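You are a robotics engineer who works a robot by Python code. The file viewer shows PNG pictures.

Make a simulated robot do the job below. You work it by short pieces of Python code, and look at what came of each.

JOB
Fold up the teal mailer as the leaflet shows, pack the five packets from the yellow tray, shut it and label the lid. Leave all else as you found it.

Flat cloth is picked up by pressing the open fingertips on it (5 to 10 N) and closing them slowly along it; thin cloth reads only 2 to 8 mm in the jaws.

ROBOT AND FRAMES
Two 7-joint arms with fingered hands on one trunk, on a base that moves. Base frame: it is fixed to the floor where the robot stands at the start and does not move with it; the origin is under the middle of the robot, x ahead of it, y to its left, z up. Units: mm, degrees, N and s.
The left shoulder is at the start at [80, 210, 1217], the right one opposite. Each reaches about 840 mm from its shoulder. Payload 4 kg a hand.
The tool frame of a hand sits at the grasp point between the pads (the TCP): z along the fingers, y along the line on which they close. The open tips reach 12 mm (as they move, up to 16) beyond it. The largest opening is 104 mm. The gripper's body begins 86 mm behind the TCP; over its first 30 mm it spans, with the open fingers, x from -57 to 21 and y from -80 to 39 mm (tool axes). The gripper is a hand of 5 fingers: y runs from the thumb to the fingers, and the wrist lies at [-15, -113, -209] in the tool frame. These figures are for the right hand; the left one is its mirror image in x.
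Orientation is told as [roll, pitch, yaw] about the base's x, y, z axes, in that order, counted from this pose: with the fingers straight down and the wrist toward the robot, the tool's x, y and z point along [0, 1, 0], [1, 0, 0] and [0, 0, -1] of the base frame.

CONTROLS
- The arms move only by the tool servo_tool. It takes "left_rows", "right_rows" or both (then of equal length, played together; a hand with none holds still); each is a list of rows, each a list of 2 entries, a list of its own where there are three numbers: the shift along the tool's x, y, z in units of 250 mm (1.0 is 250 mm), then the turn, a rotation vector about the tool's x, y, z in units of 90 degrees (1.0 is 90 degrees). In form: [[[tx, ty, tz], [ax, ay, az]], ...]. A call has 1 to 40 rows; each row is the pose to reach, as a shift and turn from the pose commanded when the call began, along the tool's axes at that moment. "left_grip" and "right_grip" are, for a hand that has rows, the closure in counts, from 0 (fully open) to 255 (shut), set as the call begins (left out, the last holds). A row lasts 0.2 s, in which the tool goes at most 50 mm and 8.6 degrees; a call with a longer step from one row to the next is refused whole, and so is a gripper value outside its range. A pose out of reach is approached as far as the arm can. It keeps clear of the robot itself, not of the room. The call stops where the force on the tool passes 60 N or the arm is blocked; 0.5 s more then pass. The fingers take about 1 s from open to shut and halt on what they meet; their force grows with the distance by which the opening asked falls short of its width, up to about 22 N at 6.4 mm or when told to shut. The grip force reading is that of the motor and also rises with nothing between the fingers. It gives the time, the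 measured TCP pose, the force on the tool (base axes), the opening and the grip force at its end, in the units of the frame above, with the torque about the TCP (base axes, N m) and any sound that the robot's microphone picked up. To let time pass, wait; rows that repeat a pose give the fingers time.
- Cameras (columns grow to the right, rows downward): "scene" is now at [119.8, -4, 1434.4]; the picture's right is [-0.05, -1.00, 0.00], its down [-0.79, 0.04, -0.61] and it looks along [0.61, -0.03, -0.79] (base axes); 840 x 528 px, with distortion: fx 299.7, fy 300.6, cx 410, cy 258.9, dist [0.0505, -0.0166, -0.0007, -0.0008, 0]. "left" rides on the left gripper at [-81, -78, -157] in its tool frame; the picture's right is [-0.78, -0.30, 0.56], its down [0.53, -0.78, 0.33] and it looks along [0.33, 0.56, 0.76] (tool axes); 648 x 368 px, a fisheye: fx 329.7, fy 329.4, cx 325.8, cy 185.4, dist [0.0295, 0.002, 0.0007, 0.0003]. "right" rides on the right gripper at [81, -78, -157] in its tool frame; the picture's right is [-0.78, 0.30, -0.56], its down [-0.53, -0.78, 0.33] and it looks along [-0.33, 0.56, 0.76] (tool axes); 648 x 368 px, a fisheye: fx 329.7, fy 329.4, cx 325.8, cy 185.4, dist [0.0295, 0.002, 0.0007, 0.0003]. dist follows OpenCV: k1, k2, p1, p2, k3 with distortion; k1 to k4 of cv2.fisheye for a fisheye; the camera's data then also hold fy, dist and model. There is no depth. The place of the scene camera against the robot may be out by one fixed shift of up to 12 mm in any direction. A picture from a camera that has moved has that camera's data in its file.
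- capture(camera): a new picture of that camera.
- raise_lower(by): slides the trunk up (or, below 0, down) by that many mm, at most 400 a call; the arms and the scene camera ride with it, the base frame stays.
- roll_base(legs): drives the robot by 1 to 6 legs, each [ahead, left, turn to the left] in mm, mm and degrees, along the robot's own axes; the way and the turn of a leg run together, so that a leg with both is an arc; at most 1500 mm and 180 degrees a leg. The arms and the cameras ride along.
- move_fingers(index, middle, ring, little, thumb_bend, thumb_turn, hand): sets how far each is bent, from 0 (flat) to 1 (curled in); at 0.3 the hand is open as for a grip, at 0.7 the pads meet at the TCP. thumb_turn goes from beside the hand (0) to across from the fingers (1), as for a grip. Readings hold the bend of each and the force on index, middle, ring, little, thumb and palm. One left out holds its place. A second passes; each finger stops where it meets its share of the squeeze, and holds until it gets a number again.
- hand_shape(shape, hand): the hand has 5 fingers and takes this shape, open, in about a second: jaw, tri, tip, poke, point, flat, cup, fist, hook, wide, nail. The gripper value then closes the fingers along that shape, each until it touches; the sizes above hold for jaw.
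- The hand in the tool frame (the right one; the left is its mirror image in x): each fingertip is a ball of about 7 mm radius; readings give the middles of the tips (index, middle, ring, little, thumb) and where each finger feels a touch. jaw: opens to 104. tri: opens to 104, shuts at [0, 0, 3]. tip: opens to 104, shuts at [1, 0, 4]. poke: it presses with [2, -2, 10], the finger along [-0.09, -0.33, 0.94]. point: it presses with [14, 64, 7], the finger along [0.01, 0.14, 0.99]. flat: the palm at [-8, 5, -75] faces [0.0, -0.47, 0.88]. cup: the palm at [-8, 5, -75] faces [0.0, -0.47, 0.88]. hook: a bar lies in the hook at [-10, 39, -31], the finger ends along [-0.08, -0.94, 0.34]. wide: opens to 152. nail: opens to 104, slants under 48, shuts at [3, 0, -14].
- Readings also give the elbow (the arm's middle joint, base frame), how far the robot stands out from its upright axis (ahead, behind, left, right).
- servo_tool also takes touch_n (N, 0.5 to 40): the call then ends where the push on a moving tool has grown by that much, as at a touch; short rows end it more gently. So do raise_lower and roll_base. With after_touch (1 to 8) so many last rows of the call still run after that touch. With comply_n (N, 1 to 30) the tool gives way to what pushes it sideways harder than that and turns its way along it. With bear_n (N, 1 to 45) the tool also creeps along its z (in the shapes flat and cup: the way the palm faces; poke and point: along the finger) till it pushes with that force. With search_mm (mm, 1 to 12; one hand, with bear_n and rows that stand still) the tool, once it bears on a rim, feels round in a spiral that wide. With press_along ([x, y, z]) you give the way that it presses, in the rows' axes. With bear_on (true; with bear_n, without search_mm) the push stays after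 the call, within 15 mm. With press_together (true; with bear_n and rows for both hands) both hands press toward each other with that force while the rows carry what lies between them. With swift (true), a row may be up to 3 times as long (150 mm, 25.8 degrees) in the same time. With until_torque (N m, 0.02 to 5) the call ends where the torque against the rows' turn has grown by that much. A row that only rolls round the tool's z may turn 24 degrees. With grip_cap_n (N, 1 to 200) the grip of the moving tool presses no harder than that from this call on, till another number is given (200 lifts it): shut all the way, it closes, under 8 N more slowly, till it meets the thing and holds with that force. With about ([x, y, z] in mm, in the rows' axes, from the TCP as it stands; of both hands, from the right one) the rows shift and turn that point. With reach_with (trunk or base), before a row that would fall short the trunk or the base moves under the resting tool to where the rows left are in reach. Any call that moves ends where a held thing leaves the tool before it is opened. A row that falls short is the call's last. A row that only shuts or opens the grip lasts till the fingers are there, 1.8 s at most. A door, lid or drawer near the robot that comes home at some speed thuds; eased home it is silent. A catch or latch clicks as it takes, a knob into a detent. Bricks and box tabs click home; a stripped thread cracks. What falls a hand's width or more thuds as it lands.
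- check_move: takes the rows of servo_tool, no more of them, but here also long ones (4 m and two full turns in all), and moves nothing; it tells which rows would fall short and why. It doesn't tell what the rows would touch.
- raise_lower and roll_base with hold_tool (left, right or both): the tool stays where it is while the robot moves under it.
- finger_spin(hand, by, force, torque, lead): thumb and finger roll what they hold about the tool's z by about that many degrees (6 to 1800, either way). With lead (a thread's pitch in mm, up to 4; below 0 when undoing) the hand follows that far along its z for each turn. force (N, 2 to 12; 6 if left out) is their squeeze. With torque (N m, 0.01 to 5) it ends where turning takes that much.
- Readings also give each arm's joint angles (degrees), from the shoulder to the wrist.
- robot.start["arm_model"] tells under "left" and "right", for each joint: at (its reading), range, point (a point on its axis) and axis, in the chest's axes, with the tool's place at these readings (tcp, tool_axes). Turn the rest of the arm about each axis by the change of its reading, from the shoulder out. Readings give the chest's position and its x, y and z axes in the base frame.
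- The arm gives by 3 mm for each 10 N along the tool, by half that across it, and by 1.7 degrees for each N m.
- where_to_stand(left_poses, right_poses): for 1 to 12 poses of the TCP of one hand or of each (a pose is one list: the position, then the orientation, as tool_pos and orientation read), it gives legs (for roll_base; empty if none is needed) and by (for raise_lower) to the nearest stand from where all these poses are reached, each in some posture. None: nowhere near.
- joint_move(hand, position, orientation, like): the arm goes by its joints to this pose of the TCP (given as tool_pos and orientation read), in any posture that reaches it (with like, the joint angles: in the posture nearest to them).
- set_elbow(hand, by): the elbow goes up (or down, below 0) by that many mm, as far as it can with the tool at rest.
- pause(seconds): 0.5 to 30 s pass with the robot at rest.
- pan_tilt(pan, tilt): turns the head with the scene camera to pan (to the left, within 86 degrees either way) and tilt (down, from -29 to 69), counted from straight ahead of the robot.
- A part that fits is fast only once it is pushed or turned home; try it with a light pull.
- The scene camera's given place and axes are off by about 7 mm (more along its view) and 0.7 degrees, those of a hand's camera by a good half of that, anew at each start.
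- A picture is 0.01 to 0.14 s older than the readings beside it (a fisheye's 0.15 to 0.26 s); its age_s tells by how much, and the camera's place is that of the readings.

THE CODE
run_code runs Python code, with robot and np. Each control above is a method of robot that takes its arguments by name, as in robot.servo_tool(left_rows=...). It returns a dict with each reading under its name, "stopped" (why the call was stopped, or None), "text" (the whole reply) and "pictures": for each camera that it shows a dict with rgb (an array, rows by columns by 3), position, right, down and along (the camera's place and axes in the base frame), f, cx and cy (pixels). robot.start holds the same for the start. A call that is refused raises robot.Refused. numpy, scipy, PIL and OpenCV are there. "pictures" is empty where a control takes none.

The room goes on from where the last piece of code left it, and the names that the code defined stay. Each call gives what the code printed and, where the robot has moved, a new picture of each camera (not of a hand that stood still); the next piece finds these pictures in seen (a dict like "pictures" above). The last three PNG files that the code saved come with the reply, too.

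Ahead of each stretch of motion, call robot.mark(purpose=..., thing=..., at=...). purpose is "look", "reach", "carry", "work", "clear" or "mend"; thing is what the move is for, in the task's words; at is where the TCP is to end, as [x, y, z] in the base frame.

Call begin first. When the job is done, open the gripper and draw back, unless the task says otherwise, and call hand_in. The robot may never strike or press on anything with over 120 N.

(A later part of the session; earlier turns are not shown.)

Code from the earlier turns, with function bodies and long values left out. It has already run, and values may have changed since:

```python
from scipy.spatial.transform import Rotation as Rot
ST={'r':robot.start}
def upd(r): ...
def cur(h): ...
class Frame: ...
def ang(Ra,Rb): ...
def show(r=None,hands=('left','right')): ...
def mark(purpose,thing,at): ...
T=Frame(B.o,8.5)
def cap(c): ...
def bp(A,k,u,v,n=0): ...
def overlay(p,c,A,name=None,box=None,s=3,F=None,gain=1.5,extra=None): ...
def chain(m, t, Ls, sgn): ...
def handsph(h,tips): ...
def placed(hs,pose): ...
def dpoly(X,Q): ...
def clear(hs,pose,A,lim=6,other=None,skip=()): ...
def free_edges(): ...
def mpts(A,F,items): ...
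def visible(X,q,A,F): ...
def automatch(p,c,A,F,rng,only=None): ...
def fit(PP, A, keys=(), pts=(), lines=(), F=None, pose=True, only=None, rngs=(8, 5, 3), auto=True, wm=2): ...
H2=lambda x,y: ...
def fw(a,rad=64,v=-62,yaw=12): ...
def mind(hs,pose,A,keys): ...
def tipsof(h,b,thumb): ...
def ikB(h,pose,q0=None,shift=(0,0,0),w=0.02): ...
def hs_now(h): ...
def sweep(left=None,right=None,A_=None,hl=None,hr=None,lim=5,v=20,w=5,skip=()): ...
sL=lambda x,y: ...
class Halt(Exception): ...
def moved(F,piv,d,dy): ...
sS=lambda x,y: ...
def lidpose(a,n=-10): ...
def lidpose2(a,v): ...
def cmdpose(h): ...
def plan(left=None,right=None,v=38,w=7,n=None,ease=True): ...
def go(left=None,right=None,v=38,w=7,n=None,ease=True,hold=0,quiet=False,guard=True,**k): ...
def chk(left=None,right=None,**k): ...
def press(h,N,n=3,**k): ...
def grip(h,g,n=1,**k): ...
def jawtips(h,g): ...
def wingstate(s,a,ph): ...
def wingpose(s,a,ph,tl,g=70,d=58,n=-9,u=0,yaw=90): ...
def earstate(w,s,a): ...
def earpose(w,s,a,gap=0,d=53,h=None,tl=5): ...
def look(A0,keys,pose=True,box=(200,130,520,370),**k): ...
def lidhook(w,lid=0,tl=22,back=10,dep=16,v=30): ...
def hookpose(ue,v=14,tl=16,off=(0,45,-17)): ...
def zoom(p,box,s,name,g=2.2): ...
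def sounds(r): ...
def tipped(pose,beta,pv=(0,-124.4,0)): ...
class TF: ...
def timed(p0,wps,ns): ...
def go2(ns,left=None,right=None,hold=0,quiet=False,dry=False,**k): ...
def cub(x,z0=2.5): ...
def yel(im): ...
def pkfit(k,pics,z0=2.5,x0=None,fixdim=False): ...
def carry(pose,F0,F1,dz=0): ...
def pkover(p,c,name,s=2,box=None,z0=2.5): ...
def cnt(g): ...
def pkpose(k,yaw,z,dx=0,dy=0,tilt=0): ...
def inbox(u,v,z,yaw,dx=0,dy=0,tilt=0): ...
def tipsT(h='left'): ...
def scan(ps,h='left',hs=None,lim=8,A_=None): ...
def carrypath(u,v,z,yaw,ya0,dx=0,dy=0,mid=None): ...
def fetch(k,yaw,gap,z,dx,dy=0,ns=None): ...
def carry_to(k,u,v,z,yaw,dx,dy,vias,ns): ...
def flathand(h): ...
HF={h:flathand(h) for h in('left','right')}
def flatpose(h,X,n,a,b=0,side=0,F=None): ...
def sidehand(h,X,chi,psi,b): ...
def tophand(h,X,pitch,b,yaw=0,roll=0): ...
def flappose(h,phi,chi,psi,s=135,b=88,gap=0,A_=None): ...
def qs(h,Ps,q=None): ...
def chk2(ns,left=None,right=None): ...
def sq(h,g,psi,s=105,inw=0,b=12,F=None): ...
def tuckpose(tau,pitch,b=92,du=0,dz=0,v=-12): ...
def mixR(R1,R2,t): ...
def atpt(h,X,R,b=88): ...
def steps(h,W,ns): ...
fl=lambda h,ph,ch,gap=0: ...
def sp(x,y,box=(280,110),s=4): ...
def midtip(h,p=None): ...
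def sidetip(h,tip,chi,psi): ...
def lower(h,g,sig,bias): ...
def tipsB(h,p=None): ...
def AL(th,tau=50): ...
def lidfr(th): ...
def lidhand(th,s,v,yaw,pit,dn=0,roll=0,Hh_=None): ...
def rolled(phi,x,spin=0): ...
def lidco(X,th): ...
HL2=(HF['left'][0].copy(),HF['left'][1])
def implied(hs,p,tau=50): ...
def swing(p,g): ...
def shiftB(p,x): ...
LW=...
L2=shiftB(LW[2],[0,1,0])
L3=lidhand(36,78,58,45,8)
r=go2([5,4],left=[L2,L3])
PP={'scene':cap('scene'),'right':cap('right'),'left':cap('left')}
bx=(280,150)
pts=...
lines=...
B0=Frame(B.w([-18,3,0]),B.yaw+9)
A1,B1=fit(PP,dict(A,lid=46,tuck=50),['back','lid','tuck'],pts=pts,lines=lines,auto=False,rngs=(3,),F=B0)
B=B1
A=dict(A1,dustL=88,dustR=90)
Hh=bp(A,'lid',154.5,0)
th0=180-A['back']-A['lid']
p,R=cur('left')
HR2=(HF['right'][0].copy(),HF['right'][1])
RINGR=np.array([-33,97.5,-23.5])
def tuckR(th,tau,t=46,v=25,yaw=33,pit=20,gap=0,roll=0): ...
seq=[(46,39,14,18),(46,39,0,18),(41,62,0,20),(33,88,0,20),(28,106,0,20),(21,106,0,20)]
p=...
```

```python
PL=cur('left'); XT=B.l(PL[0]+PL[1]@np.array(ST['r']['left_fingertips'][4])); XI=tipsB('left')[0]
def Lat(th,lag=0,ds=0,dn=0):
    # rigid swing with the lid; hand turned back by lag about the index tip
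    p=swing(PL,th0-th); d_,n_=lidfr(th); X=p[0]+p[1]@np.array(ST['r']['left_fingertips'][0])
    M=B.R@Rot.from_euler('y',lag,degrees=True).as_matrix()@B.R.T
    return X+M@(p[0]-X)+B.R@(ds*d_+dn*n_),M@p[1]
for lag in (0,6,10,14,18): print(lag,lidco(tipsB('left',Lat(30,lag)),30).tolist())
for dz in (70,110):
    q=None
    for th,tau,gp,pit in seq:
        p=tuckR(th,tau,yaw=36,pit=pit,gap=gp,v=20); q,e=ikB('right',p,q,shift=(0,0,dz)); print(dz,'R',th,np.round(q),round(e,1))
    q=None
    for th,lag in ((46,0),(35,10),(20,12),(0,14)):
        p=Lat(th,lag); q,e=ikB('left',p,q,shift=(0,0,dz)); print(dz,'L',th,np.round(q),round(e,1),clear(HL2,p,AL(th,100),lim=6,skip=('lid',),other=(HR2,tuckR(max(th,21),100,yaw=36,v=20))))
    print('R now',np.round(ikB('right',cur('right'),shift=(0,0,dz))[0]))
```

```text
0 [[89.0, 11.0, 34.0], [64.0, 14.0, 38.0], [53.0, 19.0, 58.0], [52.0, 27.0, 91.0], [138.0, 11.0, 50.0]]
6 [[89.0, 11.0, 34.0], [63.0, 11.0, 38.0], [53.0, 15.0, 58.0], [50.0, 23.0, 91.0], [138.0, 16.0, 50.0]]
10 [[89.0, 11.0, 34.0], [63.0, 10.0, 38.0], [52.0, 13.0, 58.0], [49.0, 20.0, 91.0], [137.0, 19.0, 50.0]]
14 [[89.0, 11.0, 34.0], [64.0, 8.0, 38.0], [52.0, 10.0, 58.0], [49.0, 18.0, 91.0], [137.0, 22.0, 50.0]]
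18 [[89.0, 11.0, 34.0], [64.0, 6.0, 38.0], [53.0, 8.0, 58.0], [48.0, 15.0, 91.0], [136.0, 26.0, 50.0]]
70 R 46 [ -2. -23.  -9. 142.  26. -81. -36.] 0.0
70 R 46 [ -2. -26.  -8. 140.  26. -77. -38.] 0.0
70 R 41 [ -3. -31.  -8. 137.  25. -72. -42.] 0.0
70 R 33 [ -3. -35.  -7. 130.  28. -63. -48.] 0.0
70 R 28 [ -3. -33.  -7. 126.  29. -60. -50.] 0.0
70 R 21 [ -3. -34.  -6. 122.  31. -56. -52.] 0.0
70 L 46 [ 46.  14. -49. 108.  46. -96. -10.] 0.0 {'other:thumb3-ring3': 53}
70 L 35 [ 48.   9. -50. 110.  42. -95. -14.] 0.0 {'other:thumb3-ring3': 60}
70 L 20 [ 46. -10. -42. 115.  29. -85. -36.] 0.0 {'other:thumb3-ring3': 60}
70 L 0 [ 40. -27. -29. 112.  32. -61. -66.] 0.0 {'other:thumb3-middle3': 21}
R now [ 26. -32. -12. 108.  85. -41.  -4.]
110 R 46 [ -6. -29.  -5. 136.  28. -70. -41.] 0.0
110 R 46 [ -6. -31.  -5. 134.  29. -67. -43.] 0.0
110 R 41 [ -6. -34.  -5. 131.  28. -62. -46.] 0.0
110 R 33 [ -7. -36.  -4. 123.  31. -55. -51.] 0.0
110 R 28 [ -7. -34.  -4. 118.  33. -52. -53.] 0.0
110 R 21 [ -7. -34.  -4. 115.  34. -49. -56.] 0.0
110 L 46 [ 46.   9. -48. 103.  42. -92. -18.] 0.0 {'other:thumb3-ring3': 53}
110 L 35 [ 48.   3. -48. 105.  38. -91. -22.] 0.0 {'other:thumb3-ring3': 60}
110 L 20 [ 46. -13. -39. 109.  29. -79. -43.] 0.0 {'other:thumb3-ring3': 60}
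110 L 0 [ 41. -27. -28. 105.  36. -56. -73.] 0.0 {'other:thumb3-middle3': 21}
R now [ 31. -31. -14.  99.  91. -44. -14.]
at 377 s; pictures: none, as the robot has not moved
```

```python
TR=lambda th,tau,gap=0,t=46: tuckR(th,tau,t=t,v=20,yaw=36,pit=20,gap=gap)
Rpre=TR(46,39,gap=16)
def ringat(X,R): return B.w(X)-R@RINGR,R
R0=cur('right')[1]; print(ang(R0,Rpre[1]))
RW=[ringat([-14,-156,122],mixR(R0,Rpre[1],0.14)),ringat([-50,-150,195],mixR(R0,Rpre[1],0.48)),ringat([-72,-70,232],mixR(R0,Rpre[1],0.8)),Rpre]
ns=[3,5,5,5]; steps('right',RW,ns)
ps={'right':timed(cmdpose('right'),RW,ns)}
for i,p in enumerate(ps['right']): print(i,clear(HR2,p,A,lim=12,other=(HL2,cur('left'))),np.round(ikB('right',p,shift=(0,0,100))[0]))
```

```text
111.33701313925549
[(8, np.float64(24.2)), (17, np.float64(46.9)), (16, np.float64(31.2)), (13, np.float64(9.8)), (16, np.float64(7.9)), (17, np.float64(6.9)), (15, np.float64(6.6)), (12, np.float64(6.9)), (10, np.float64(8.4)), (10, np.float64(9.4)), (10, np.float64(8.8)), (9, np.float64(6.5)), (8, np.float64(2.5)), (11, np.float64(35.3)), (15, np.float64(84.1)), (16, np.float64(100.4)), (13, np.float64(84.1)), (5, np.float64(35.3))]
0 {'front:middle1': 11, 'front:index1': 9, 'front:palm': -11, 'front:ring1': 11, 'front:little1': 7, 'dustR:thumb3': 8, 'dustR:middle2': 7, 'dustR:middle3': 1, 'dustR:index2': -9, 'dustR:index1': 3, 'dustR:index3': -8, 'stripR:index2': 9, 'stripR:middle3': 10, 'stripR:index1': 11, 'stripR:index3': 10, 'innerR:index2': 9, 'innerR:middle3': 10, 'innerR:index1': 11, 'innerR:index3': 10, 'other:little1-index3': 65} [ 80. -37. -33.  59. 120. -84. -16.]
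1 {'front:little1': -2, 'front:little2': 9, 'front:palm': 4, 'earFR:little1': -3, 'earFR:little2': -3, 'earFR:palm': 6, 'earFR:little3': -3, 'dustR:ring2': 7, 'dustR:little3': 10, 'dustR:middle1': 8, 'dustR:middle2': 11, 'dustR:ring3': 9, 'dustR:ring1': 7, 'sideR:little1': -6, 'sideR:little2': -8, 'sideR:palm': 7, 'sideR:little3': -7, 'stripR:little1': -6, 'stripR:little2': -8, 'stripR:palm': 8, 'stripR:little3': -7, 'innerR:little1': -3, 'innerR:little2': -2, 'innerR:palm': 8, 'innerR:little3': -1, 'other:ring1-index3': 124} [ 42. -29. -14.  86. 108. -63. -22.]
2 {'other:middle2-middle3': 142} [ 25. -27.  -0. 103.  85. -57. -16.]
3 {'other:index3-middle3': 145} [ 23. -26.   4. 107.  80. -62. -18.]
4 {'other:index3-ring3': 147} [ 22. -25.   8. 110.  77. -68. -20.]
5 {'other:index3-ring3': 148} [ 21. -24.  11. 112.  76. -74. -23.]
6 {'other:index3-ring3': 147} [ 21. -23.  13. 115.  75. -79. -26.]
7 {'other:index3-ring3': 143} [ 20. -22.  15. 118.  73. -83. -29.]
8 {'other:index3-little3': 134} [ 19. -22.  15. 121.  70. -86. -32.]
9 {'other:index3-little3': 121} [ 17. -22.  15. 125.  66. -88. -36.]
10 {'other:middle3-little3': 108} [ 14. -22.  14. 129.  62. -89. -39.]
11 {'other:middle3-little3': 97} [ 12. -23.  13. 132.  58. -89. -40.]
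12 {'other:middle3-little3': 90} [  9. -24.  13. 134.  56. -87. -41.]
13 {'tuck:little3': 5, 'other:middle3-little3': 113} [ 18. -27.  16. 116.  84. -89. -40.]
14 {'other:little3-index3': 99} [ 49. -38.  -8.  77. 123. -93. -24.]
15 {'other:flange-wrist': -13} [ 23. -46. -62.  92.  53.  68. 141.]
16 {'tuck:middle2': -4, 'tuck:middle3': -3, 'tuck:ring3': -5, 'tuck:ring2': 3, 'other:index3-palm': 0} [-13. -14. -39. 135. -27. -92. -28.]
17 {'other:index3-palm': 18} [ -4. -25.  -8. 138.  24. -78. -37.]
at 377 s; pictures: none, as the robot has not moved
```

```python
R0=np.array([[0,1,0],[1,0,0],[0,0,-1.]]).T
import types
mine=set('K d S M1 M2 W E Cc Hh TR PL XT XI P0 X0 LW L2 L3 RW Lw Rw Rb Rf Rin Lp up no pre seq fl sp tl tr bx pts lines Ae Ar Ag q q2 e p R r c ns YL B0 Bold th0 X out'.split())
for n,f in list(globals().items()):
    if isinstance(f,types.FunctionType):
        def names(co): 
            s=set(co.co_names)
            for k in co.co_consts:
                if isinstance(k,types.CodeType): s|=names(k)
            return s
        u=names(f.__code__)&mine
        if u: print(n,u)
show()
```

```text
show {'R'}
match {'R'}
ikB {'R'}
moved {'R'}
tipped {'R'}
carry {'R'}
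fetch {'R'}
flatpose {'R'}
tuckpose {'YL'}
fl {'S'}
lower {'X0', 'R', 'Hh', 'P0'}
lidhand {'Hh'}
rolled {'K', 'R', 'd', 'PL', 'no'}
lidco {'Hh'}
swing {'R', 'Hh'}
shiftB {'R'}
Lat {'th0', 'R', 'PL'}
t 377.4 stopped: None
left B [-36.8 110.3 130.4] rpyB [-24.8   6.2 -51.6] F [ 1.9 -0.5  1. ] gap 96.4 ff [0.0, 0.0, 0.0, 0.0, 2.0, 0.0]
   idx [ 23.6  33.6 147.6] mid [ 43.5  38.3 132. ] thumb [-10.8  50.5 183. ] q [  42.   26.  -46.  114.   54. -102.    4.]
right B [-55.1 -46.  150.8] rpyB [ 85.9  10.2 -39.6] F [0.4 0.2 0.3] gap 95.9 ff [0.0, 0.0, 0.0, 0.1, 0.0, 0.0]
   idx [   3.6 -125.2  147.8] mid [  10.4 -127.8  123. ] thumb [ -35.4 -119.4  183.9] q [ 23. -34. -13. 122.  70. -41.  15.]
  >> left_touch: [-, -, -, -, [-45.1, 56.6, -38.6]]
at 377 s; pictures: none, as the robot has not moved
```

```python
Rnow=cur('right')[1]; print(ang(Rnow,Rpre[1]))
RW=[ringat([-14,-156,122],mixR(Rnow,Rpre[1],0.14)),ringat([-50,-150,195],mixR(Rnow,Rpre[1],0.48)),ringat([-72,-70,232],mixR(Rnow,Rpre[1],0.8)),Rpre]
ns=[3,5,5,5]; steps('right',RW,ns)
ps={'right':timed(cmdpose('right'),RW,ns)}
for i,p in enumerate(ps['right']): print(i,clear(HR2,p,A,lim=12,other=(HL2,cur('left'))),np.round(ikB('right',p,shift=(0,0,100))[0]))
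```

```text
111.33701313925549
[(8, np.float64(2.7)), (17, np.float64(6.2)), (16, np.float64(6.7)), (13, np.float64(6.6)), (16, np.float64(7.5)), (17, np.float64(8.0)), (15, np.float64(8.0)), (12, np.float64(7.7)), (10, np.float64(7.5)), (10, np.float64(7.7)), (10, np.float64(7.5)), (9, np.float64(6.9)), (8, np.float64(6.0)), (11, np.float64(5.8)), (15, np.float64(6.0)), (16, np.float64(5.3)), (13, np.float64(3.8)), (5, np.float64(1.4))]
0 {'lid:index3': 12, 'lid:thumb3': 7, 'tuck:thumb2': 7, 'tuck:thumb1': 11, 'tuck:thumb3': 8, 'earFR:little3': 11, 'dustR:ring2': 4, 'dustR:little3': 10, 'dustR:middle1': 0, 'dustR:thumb3': 10, 'dustR:middle2': 3, 'dustR:middle3': 8, 'dustR:index2': 7, 'dustR:index1': 5, 'dustR:palm': 11, 'dustR:ring3': 8, 'dustR:ring1': 1, 'dustR:index3': 11, 'dustR:little2': 11, 'sideR:little2': 10, 'sideR:little3': 7, 'stripR:little2': 10, 'stripR:little3': 7, 'innerR:little3': 10, 'other:middle2-index3': 152} [ 28. -31. -11. 102.  88. -46. -12.]
1 {'other:index3-index3': 164} [ 27. -29.  -5. 103.  87. -52. -14.]
2 {'other:index3-index3': 172} [ 25. -27.  -0. 103.  85. -57. -16.]
3 {'other:index3-index3': 175} [ 24. -26.   3. 105.  82. -63. -18.]
4 {'other:index3-index3': 178} [ 23. -25.   7. 108.  80. -68. -21.]
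5 {'other:index3-index3': 180} [ 22. -24.  11. 111.  78. -74. -23.]
6 {'other:index3-thumb3': 177} [ 21. -23.  13. 114.  75. -79. -26.]
7 {'other:index3-thumb3': 169} [ 20. -22.  15. 118.  73. -83. -29.]
8 {'other:index3-thumb3': 158} [ 19. -22.  16. 121.  70. -85. -32.]
9 {'other:index3-thumb3': 146} [ 17. -23.  16. 125.  67. -87. -35.]
10 {'other:index3-thumb3': 135} [ 15. -23.  15. 128.  64. -88. -37.]
11 {'other:middle3-thumb3': 123} [ 12. -24.  14. 132.  60. -88. -39.]
12 {'other:middle3-thumb3': 113} [  9. -24.  13. 134.  56. -87. -41.]
13 {'other:middle3-thumb3': 99} [  6. -25.  10. 136.  50. -85. -41.]
14 {'other:middle3-thumb3': 83} [  2. -26.   5. 138.  42. -82. -41.]
15 {'other:middle3-thumb3': 70} [ -1. -26.  -1. 139.  34. -79. -39.]
16 {'other:middle3-thumb3': 63} [ -3. -25.  -6. 139.  27. -78. -38.]
17 {'other:middle3-thumb2': 60} [ -4. -25.  -8. 138.  24. -78. -37.]
at 377 s; pictures: none, as the robot has not moved
```

```python
mark('reach','tuck flap of the mailer lid',Rpre[0])
r=upd(robot.raise_lower(by=100,hold_tool='both')); show(r)
r=go2(ns,right=RW); show(r,['left'])
PP={'scene':cap('scene'),'right':cap('right'),'left':cap('left')}
overlay(PP['scene'],'scene',A,'s.png',box=(290,190,530,410),s=4); overlay(PP['right'],'right',A,'r.png',s=2,gain=1.6); overlay(PP['left'],'left',A,'l.png',s=2,gain=1.6);
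```

```text
t 379.6 stopped: None
left B [-37.  110.4 128.9] rpyB [-24.9   6.2 -51.5] F [0.9 0.5 1.5] gap 96.4 ff [0.0, 0.0, 0.0, 0.0, 1.4, 0.0]
   idx [ 23.4  33.8 146.1] mid [ 43.4  38.6 130.4] thumb [-12.1  51.6 182.9] q [ 50.  10. -52. 105.  43. -93. -16.]
right B [-53.9 -44.1 149. ] rpyB [ 86.   10.2 -39.6] F [-0.5  0.6 -0.1] gap 95.9 ff [0.0, 0.0, 0.0, 0.1, 0.1, 0.0]
   idx [   5.6 -124.5  145.5] mid [  11.6 -125.9  121.1] thumb [ -33.5 -118.4  182.5] q [ 25. -31. -12. 102.  92. -41. -13.]
  >> left_touch: [-, -, -, -, [-46.7, 56.9, -39.6]]
t 384.2 stopped: None
right B [-169.2  -10.4  181.9] rpyB [-0.1 -8.4 36. ] F [0.2 0.3 0.7] gap 95.9 ff [0.0, 0.0, 0.0, 0.0, 0.0, 0.1]
   idx [-102.6   53.3  220.2] mid [-80.5  40.9 217.7] thumb [-153.9   51.5  236.7] q [ -8. -26.  -5. 139.  24. -76. -36.]
  >> left_touch: [-, -, -, -, [-45.6, 58.6, -39.7]]
t 384.2 stopped: None
left B [-36.8 110.6 128.8] rpyB [-24.8   6.2 -51.5] F [0.6 0.2 0.9] gap 96.4 ff [0.0, 0.0, 0.1, 0.0, 1.4, 0.0]
   idx [ 23.7  34.  146. ] mid [ 43.7  38.8 130.4] thumb [-11.1  50.3 182.2] q [ 50.  10. -52. 105.  43. -93. -16.]
  >> left_touch: [-, -, -, -, [-45.6, 58.6, -39.7]]
at 384 s; pictures: scene, right, s.png, r.png, l.png
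```

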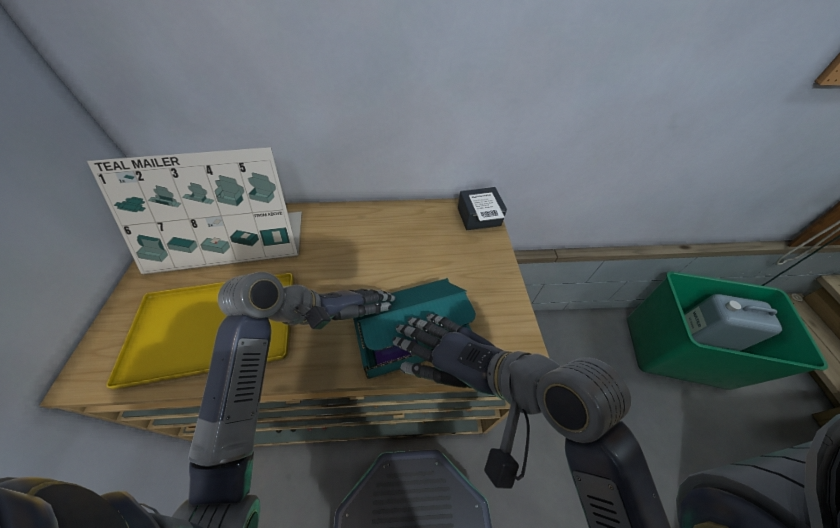

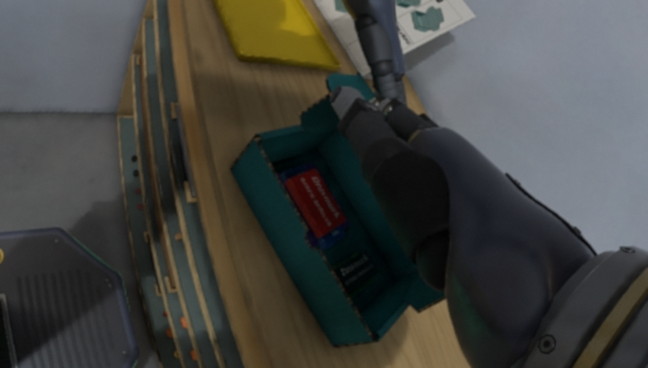

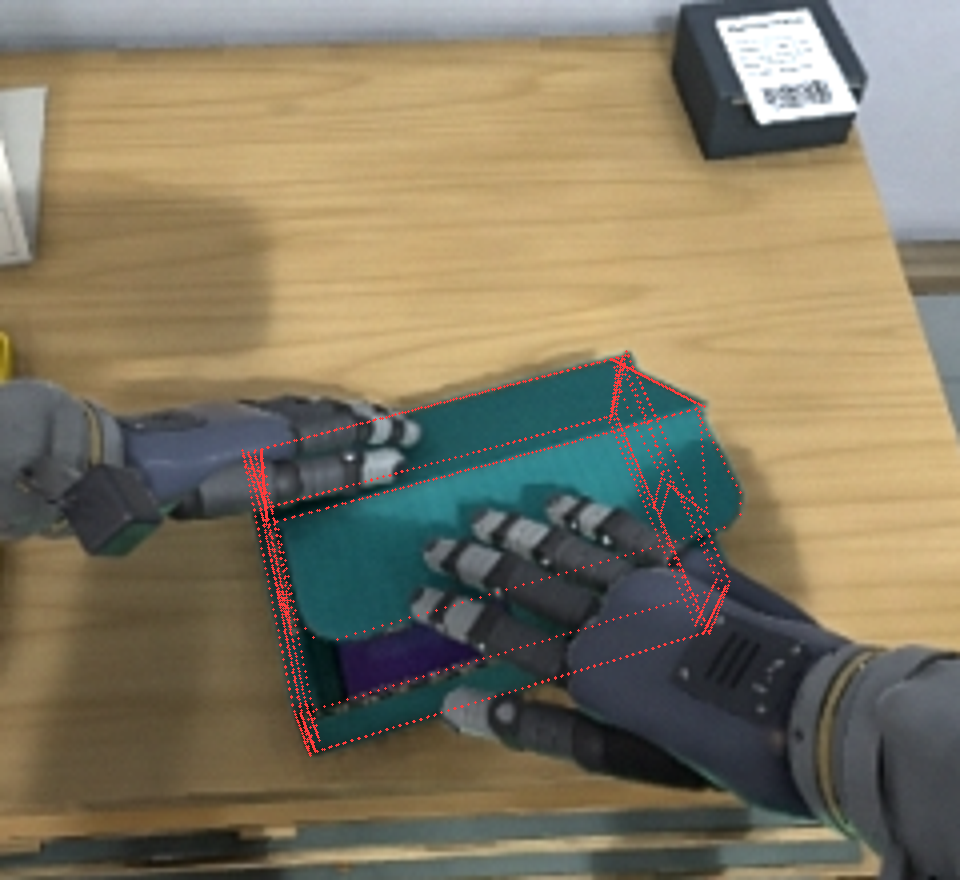

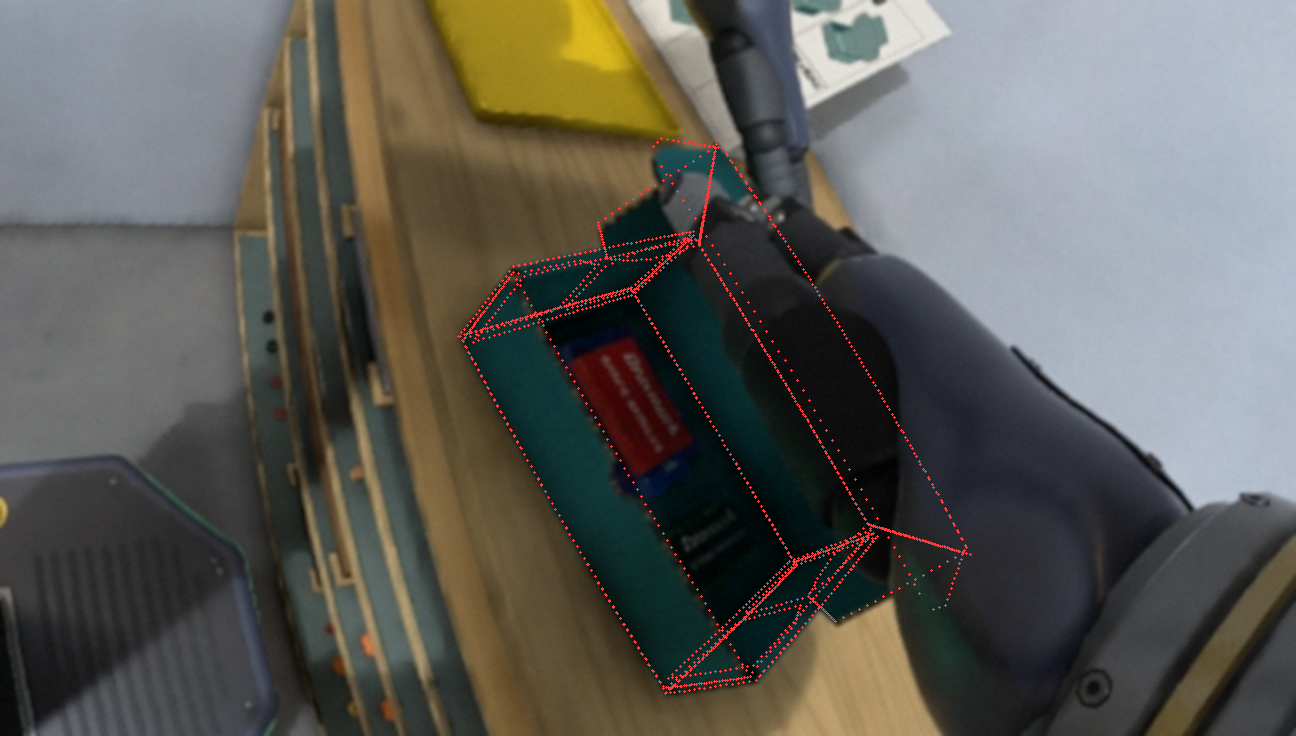

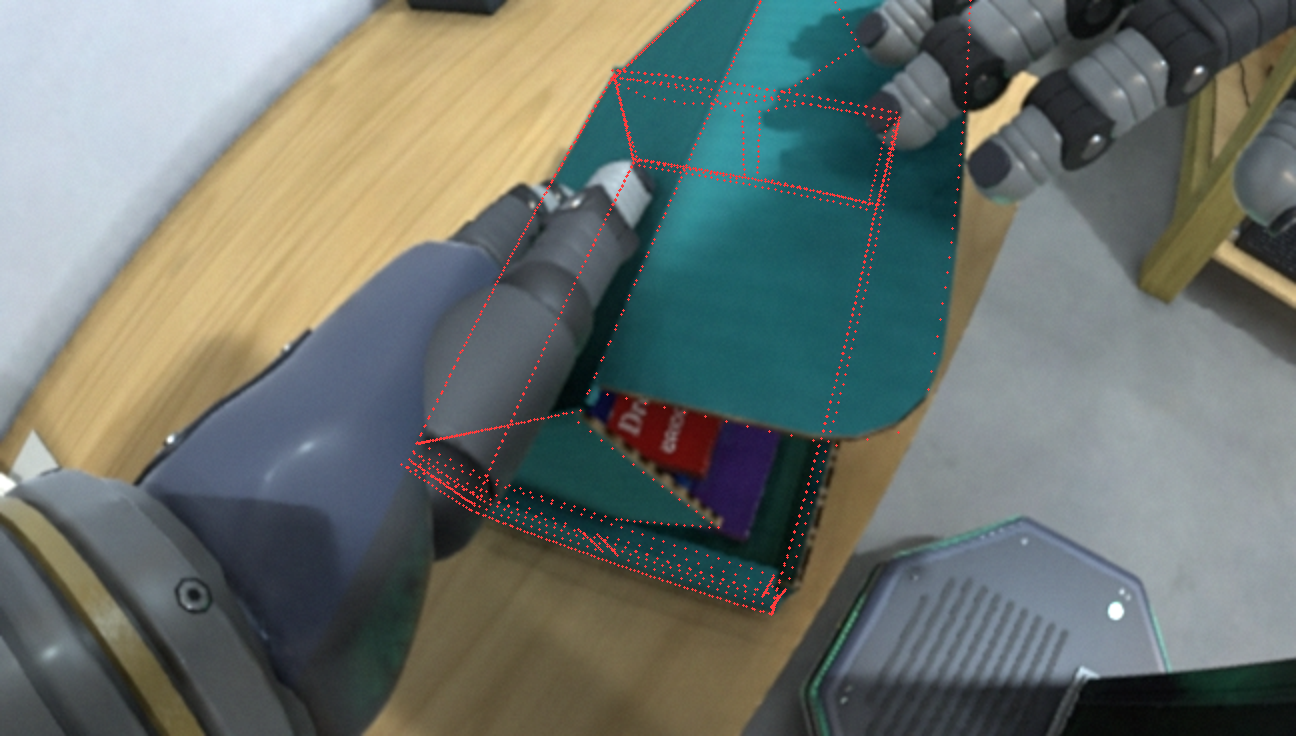

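```python
RW=[TR(46,39,t=52,gap=1),TR(42,62,t=49),TR(36,87,t=45),TR(31,104,t=43)]
LW=[Lat(46,2,0,-1.5),Lat(42,8,-1,-2),Lat(36,11,-2,-2),Lat(31,12,-2,-2)]
ns=[2,3,3,3]
mark('work','tuck flap and lid of the mailer',RW[-1][0])
r=go2(ns,left=LW,right=RW)
print(lidco(tipsB('left'),31),tipsB('right'))
PP={'scene':cap('scene'),'right':cap('right'),'left':cap('left')}
Ae=AL(31,104)
overlay(PP['scene'],'scene',Ae,'s.png',box=(290,190,530,410),s=4); overlay(PP['right'],'right',Ae,'r.png',s=2,gain=1.9); overlay(PP['left'],'left',Ae,'l.png',s=2,gain=1.6);
```

```text
t 386.9 stopped: None
left B [-52.2 111.2 110.4] rpyB [-22.6   4.2 -51.7] F [ 2.4 -0.   1.6] gap 0.0 ff [1.4, 1.4, 0.0, 0.0, 0.1, 0.0]
   idx [  7.3  32.8 128.3] mid [ 27.7  37.7 117.3] thumb [-30.1  51.9 165.5] q [ 52.   1. -51. 107.  36. -91. -25.]
right B [-171.7   -7.9   80.2] rpyB [-0.4 -9.  36.1] F [-4.  -0.8  0.5] gap 95.9 ff [0.1, 0.0, 4.5, 0.0, 0.1, 0.0]
   idx [-105.5   55.7  119.4] mid [-85.8  42.  110.7] thumb [-157.1   53.8  135.3] q [-10. -34.  -3. 122.  31. -54. -49.]
  >> left_touch: [[-10.6, 93.9, -17.9], [10.2, 105.4, -13.7], -, -, -]
  >> right_touch: [-, -, [-35.1, 104.2, -22.9], -, -]
[[ 87.   8.  33.]
 [ 64.   9.  38.]
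 [ 52.  11.  58.]
 [ 49.  19.  92.]
 [138.  21.  52.]] [[-105.5   55.7  119.4]
 [ -85.8   42.   110.7]
 [ -78.9   21.5  117.9]
 [ -83.2  -10.7  128.6]
 [-157.1   53.8  135.3]]
at 387 s; pictures: scene, right, left, s.png, r.png, l.png
```

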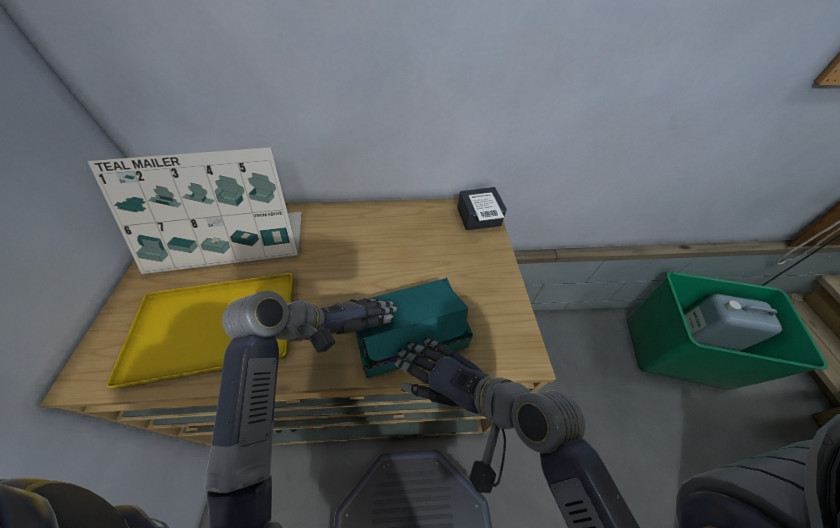

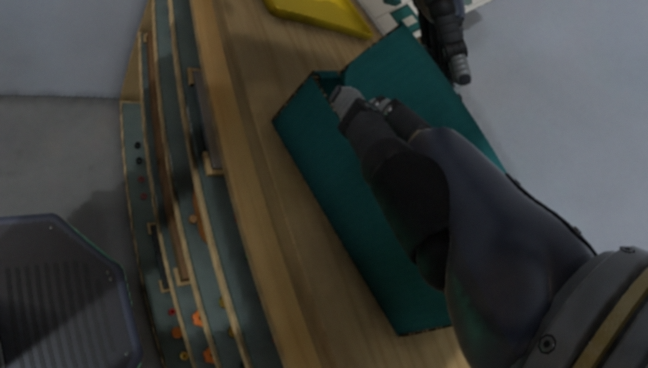

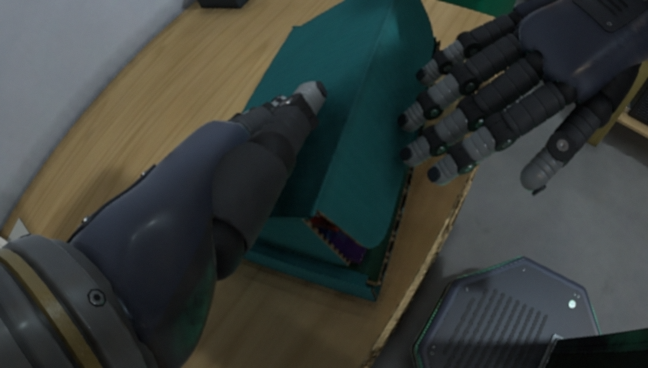

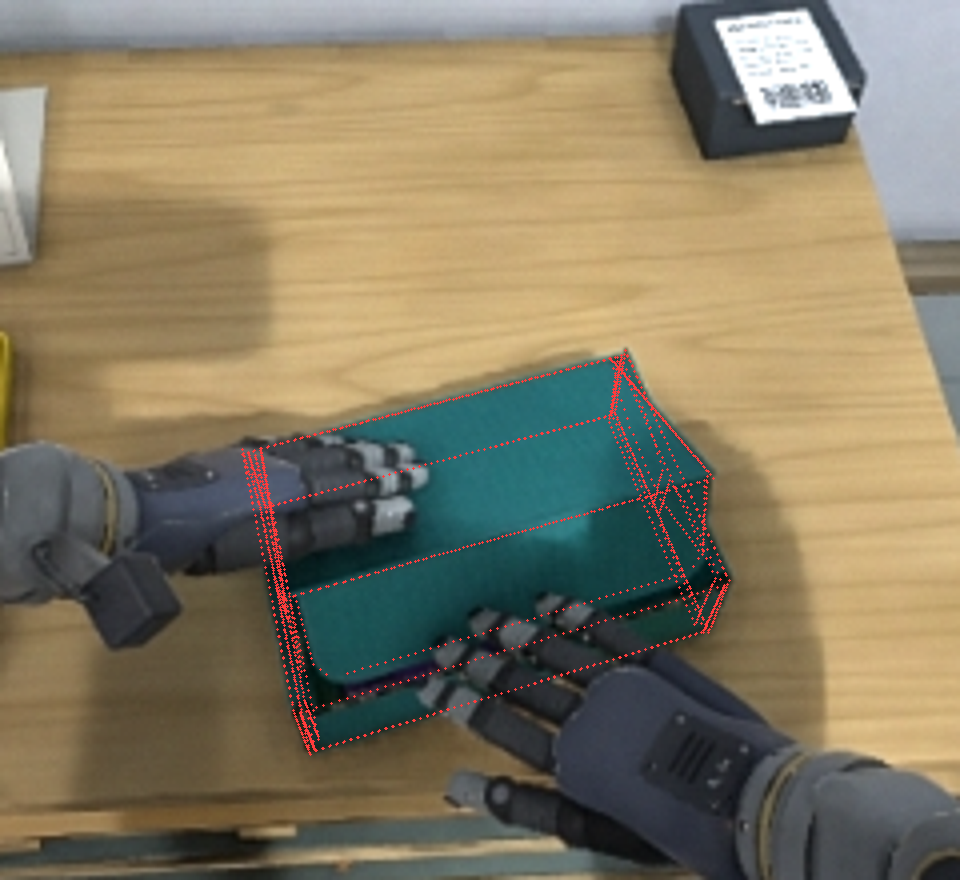

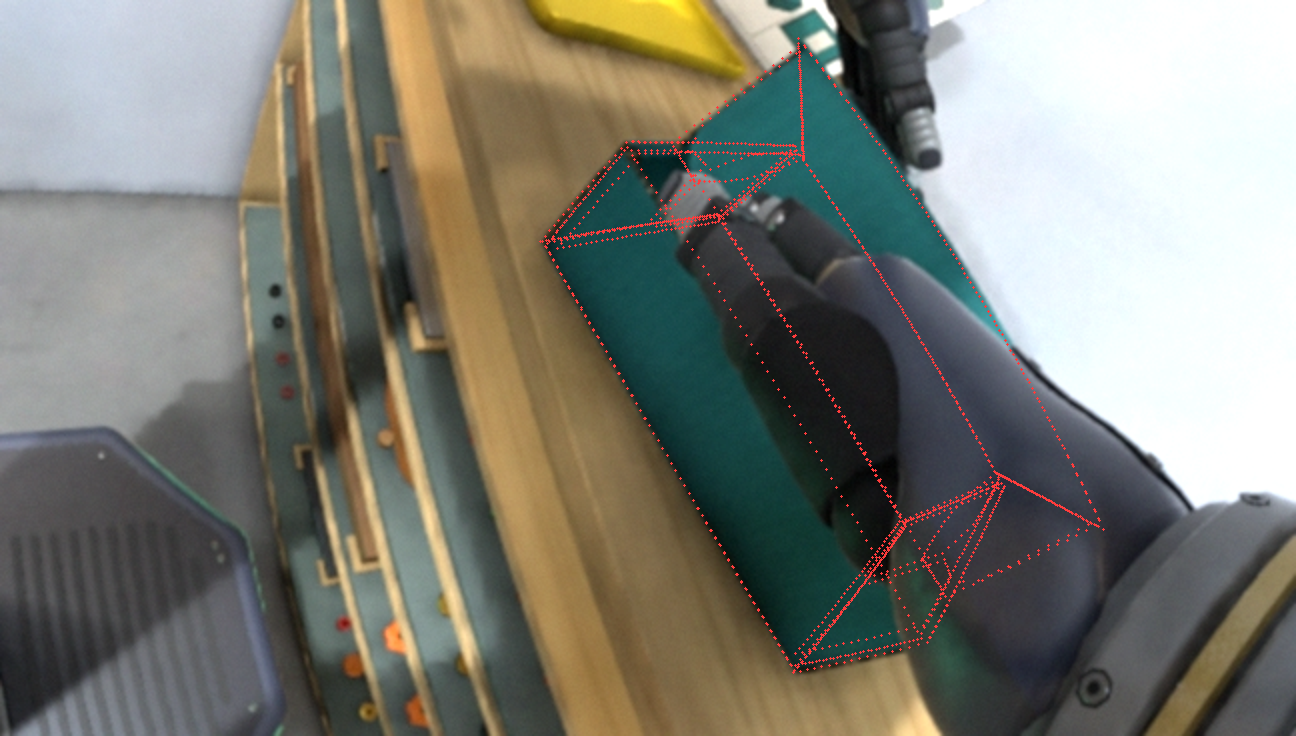

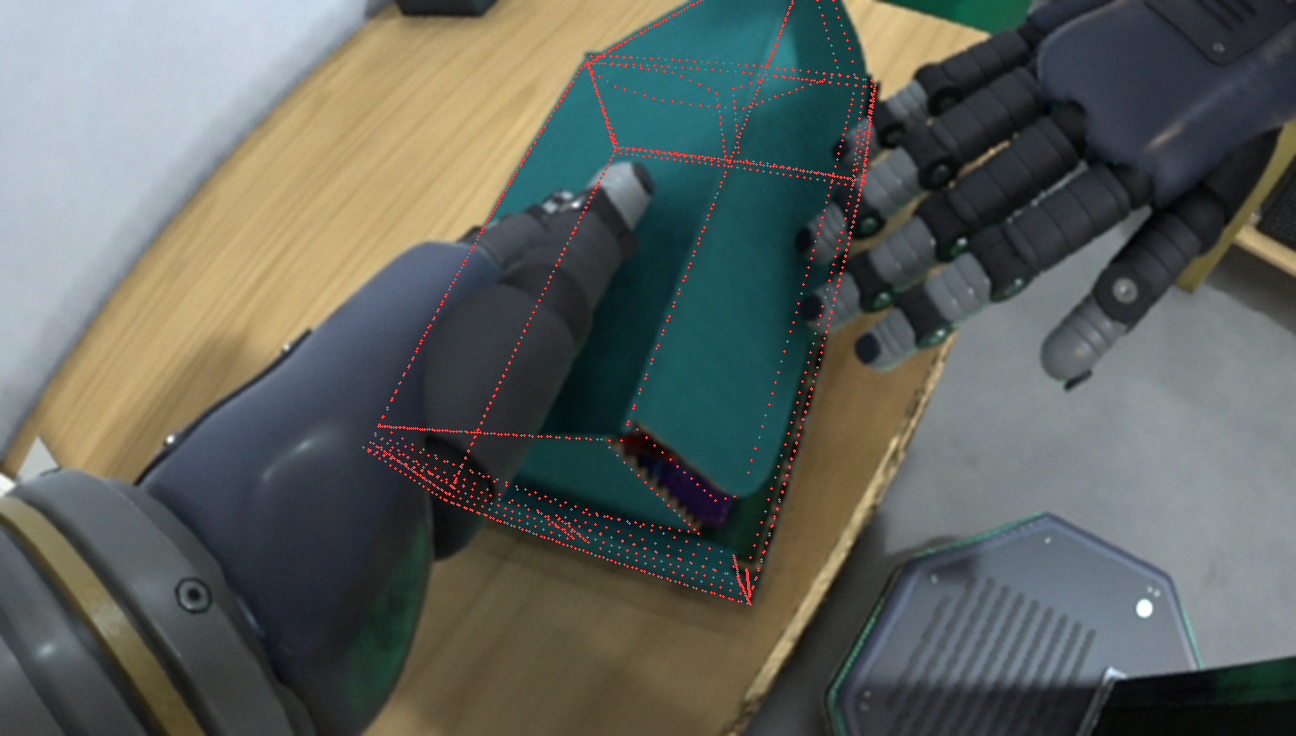

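```python
zoom(PP['left'],(290,150,450,310),6,'z1.png',g=3.0)
zoom(PP['right'],(290,20,430,130),8,'z2.png',g=3.5)
zoom(PP['scene'],(350,295,490,385),8,'z3.png',g=2.6)
A1,B1=fit(PP,AL(31,98),['back','lid','tuck','front'],rngs=(5,3,2))
print(180-A1['back']-A1['lid'],B.l(B1.w(bp(A1,'tuck',378,0))),B.l(B1.w(bp(A1,'front',-154.5,0))))
```

```text
fit: shift [ 1.1 -1.5  0.1] T pose [-90.   -4.9] 14.1 {'back': 91, 'lid': 58, 'tuck': 97, 'front': 88} n {'scene': 18, 'right': 3, 'left': 4} rms 0.06 []
31.24421599002993 [-82.5  -1.6  95.3] [-81.4  -1.6  76.4]
at 387 s; pictures: z1.png, z2.png, z3.png
```

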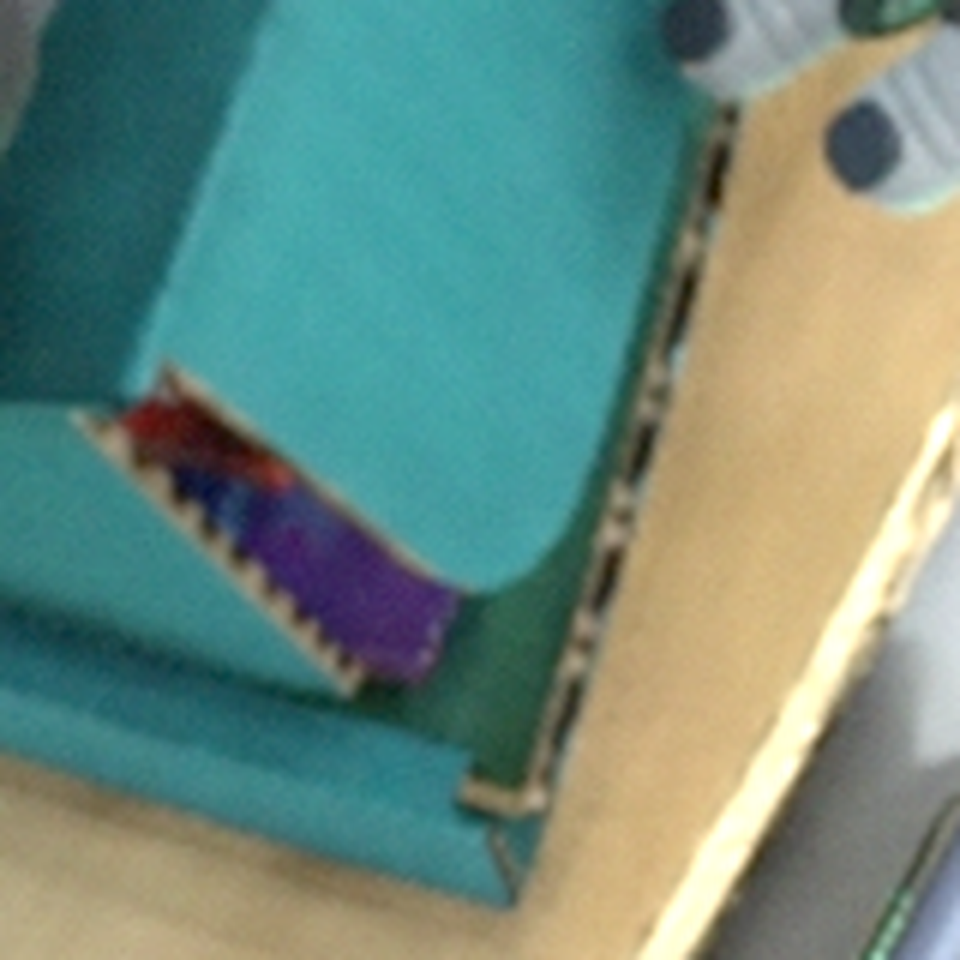

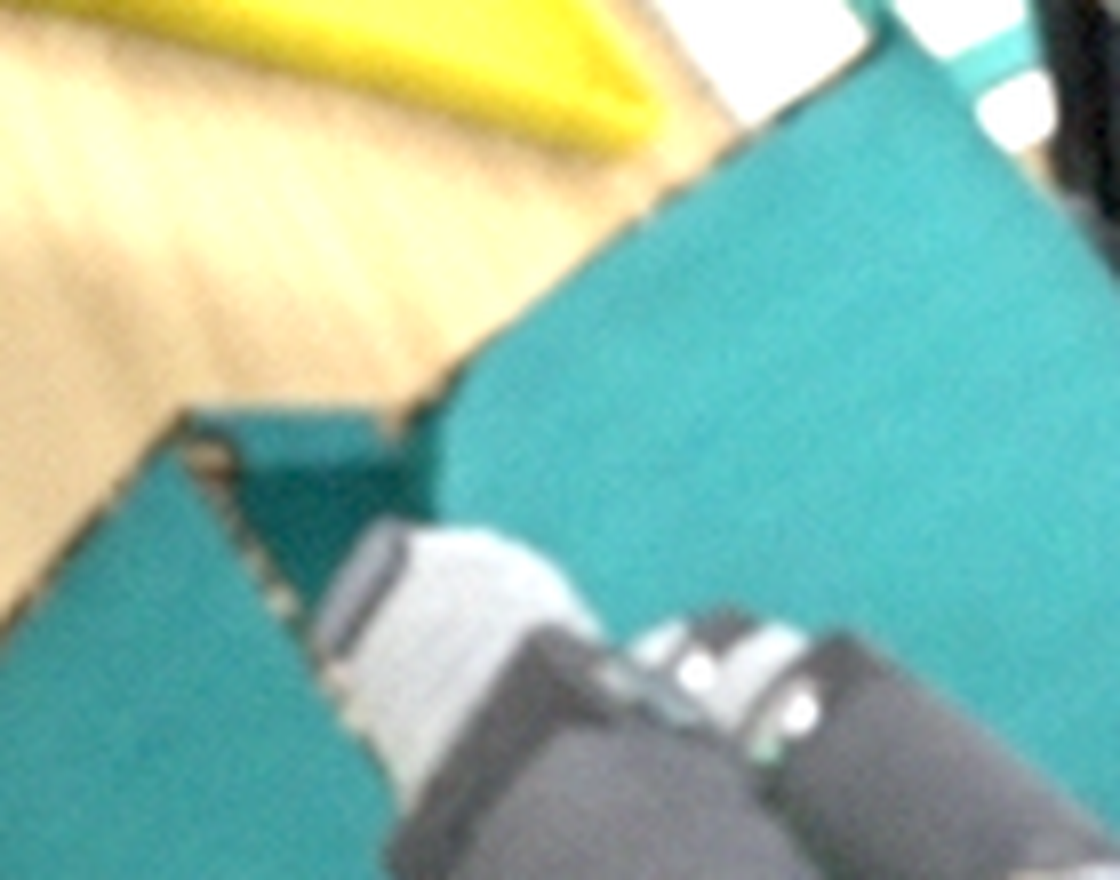

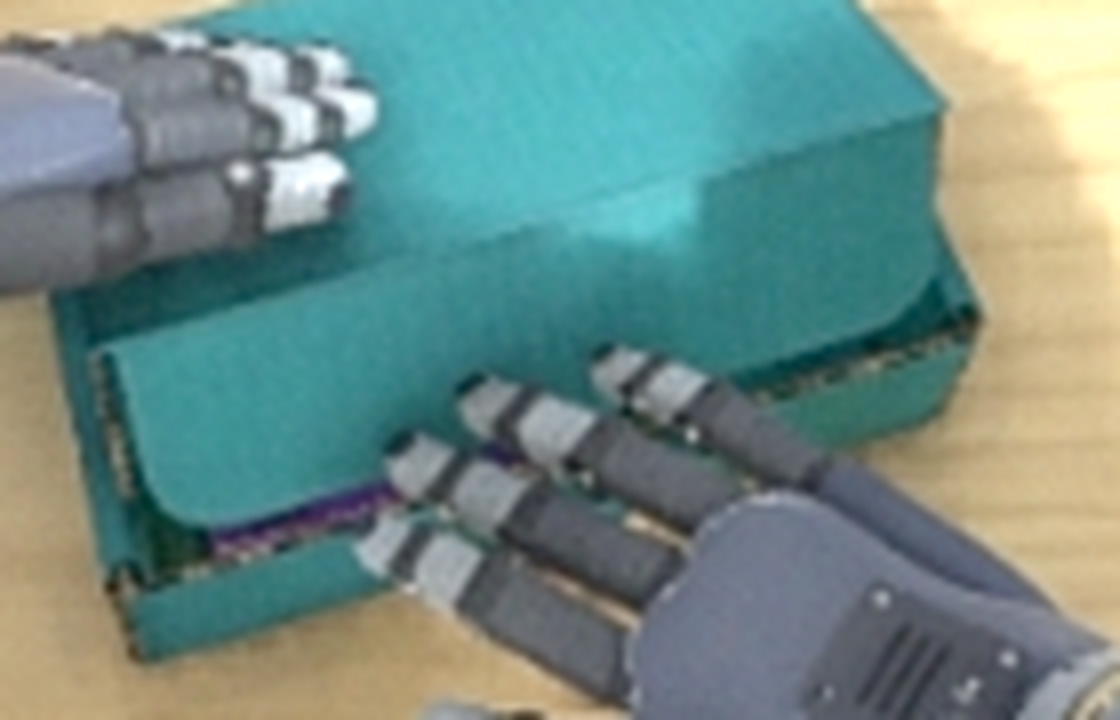

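```python
RW=[TR(28.5,113,t=43),TR(23,114,t=41.5)]
LW=[Lat(28.5,12,-2,-2.5),Lat(23,12,-2,-2.5)]
for p in RW: print(np.round(tipsB('right',p)).tolist())
r=go2([2,2],left=LW,right=RW)
print(lidco(tipsB('left'),23),tipsB('right'))
PP={'scene':cap('scene'),'right':cap('right'),'left':cap('left')}
zoom(PP['left'],(270,130,460,320),5,'z1.png',g=3.0)
zoom(PP['right'],(280,0,440,130),7,'z2.png',g=3.5)
zoom(PP['scene'],(350,295,490,385),8,'z3.png',g=2.6)
```

```text
[[-99.0, 56.0, 110.0], [-80.0, 42.0, 101.0], [-73.0, 21.0, 108.0], [-77.0, -11.0, 119.0], [-151.0, 54.0, 126.0]]
[[-101.0, 56.0, 96.0], [-81.0, 42.0, 88.0], [-74.0, 21.0, 95.0], [-79.0, -11.0, 105.0], [-152.0, 54.0, 113.0]]
t 388.2 stopped: None
left B [-54.  108.6  90.2] rpyB [-16.1  -0.9 -50.8] F [ 2.4 -0.2  2.2] gap 0.0 ff [1.3, 2.4, 0.1, 0.0, 0.0, 0.1]
   idx [  3.5  30.9 119. ] mid [ 26.   36.6 108.6] thumb [-39.4  49.5 147.9] q [ 53. -11. -46. 110.  29. -84. -39.]
right B [-168.1   -6.8   59.2] rpyB [-0.1 -8.4 36.6] F [-3.4  1.2  1. ] gap 95.9 ff [0.0, 0.0, 3.5, 0.0, 0.0, 0.0]
   idx [-102.1   57.5   97.5] mid [-82.3  44.   88.6] thumb [-153.4   55.2  114. ] q [-10. -33.  -2. 118.  32. -52. -51.]
  >> left_touch: [[-12.5, 95.0, -20.6], [11.2, 106.2, -16.4], -, -, -]
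  >> right_touch: [-, -, [-37.5, 105.0, -22.9], -, -]
[[ 85.  10.  31.]
 [ 60.   9.  37.]
 [ 49.  12.  58.]
 [ 47.  18.  90.]
 [136.  20.  49.]] [[-102.1   57.5   97.5]
 [ -82.3   44.    88.6]
 [ -74.    22.7   97.4]
 [ -79.    -8.7  106.6]
 [-153.4   55.2  114. ]]
at 388 s; pictures: scene, right, left, z1.png, z2.png, z3.png
```

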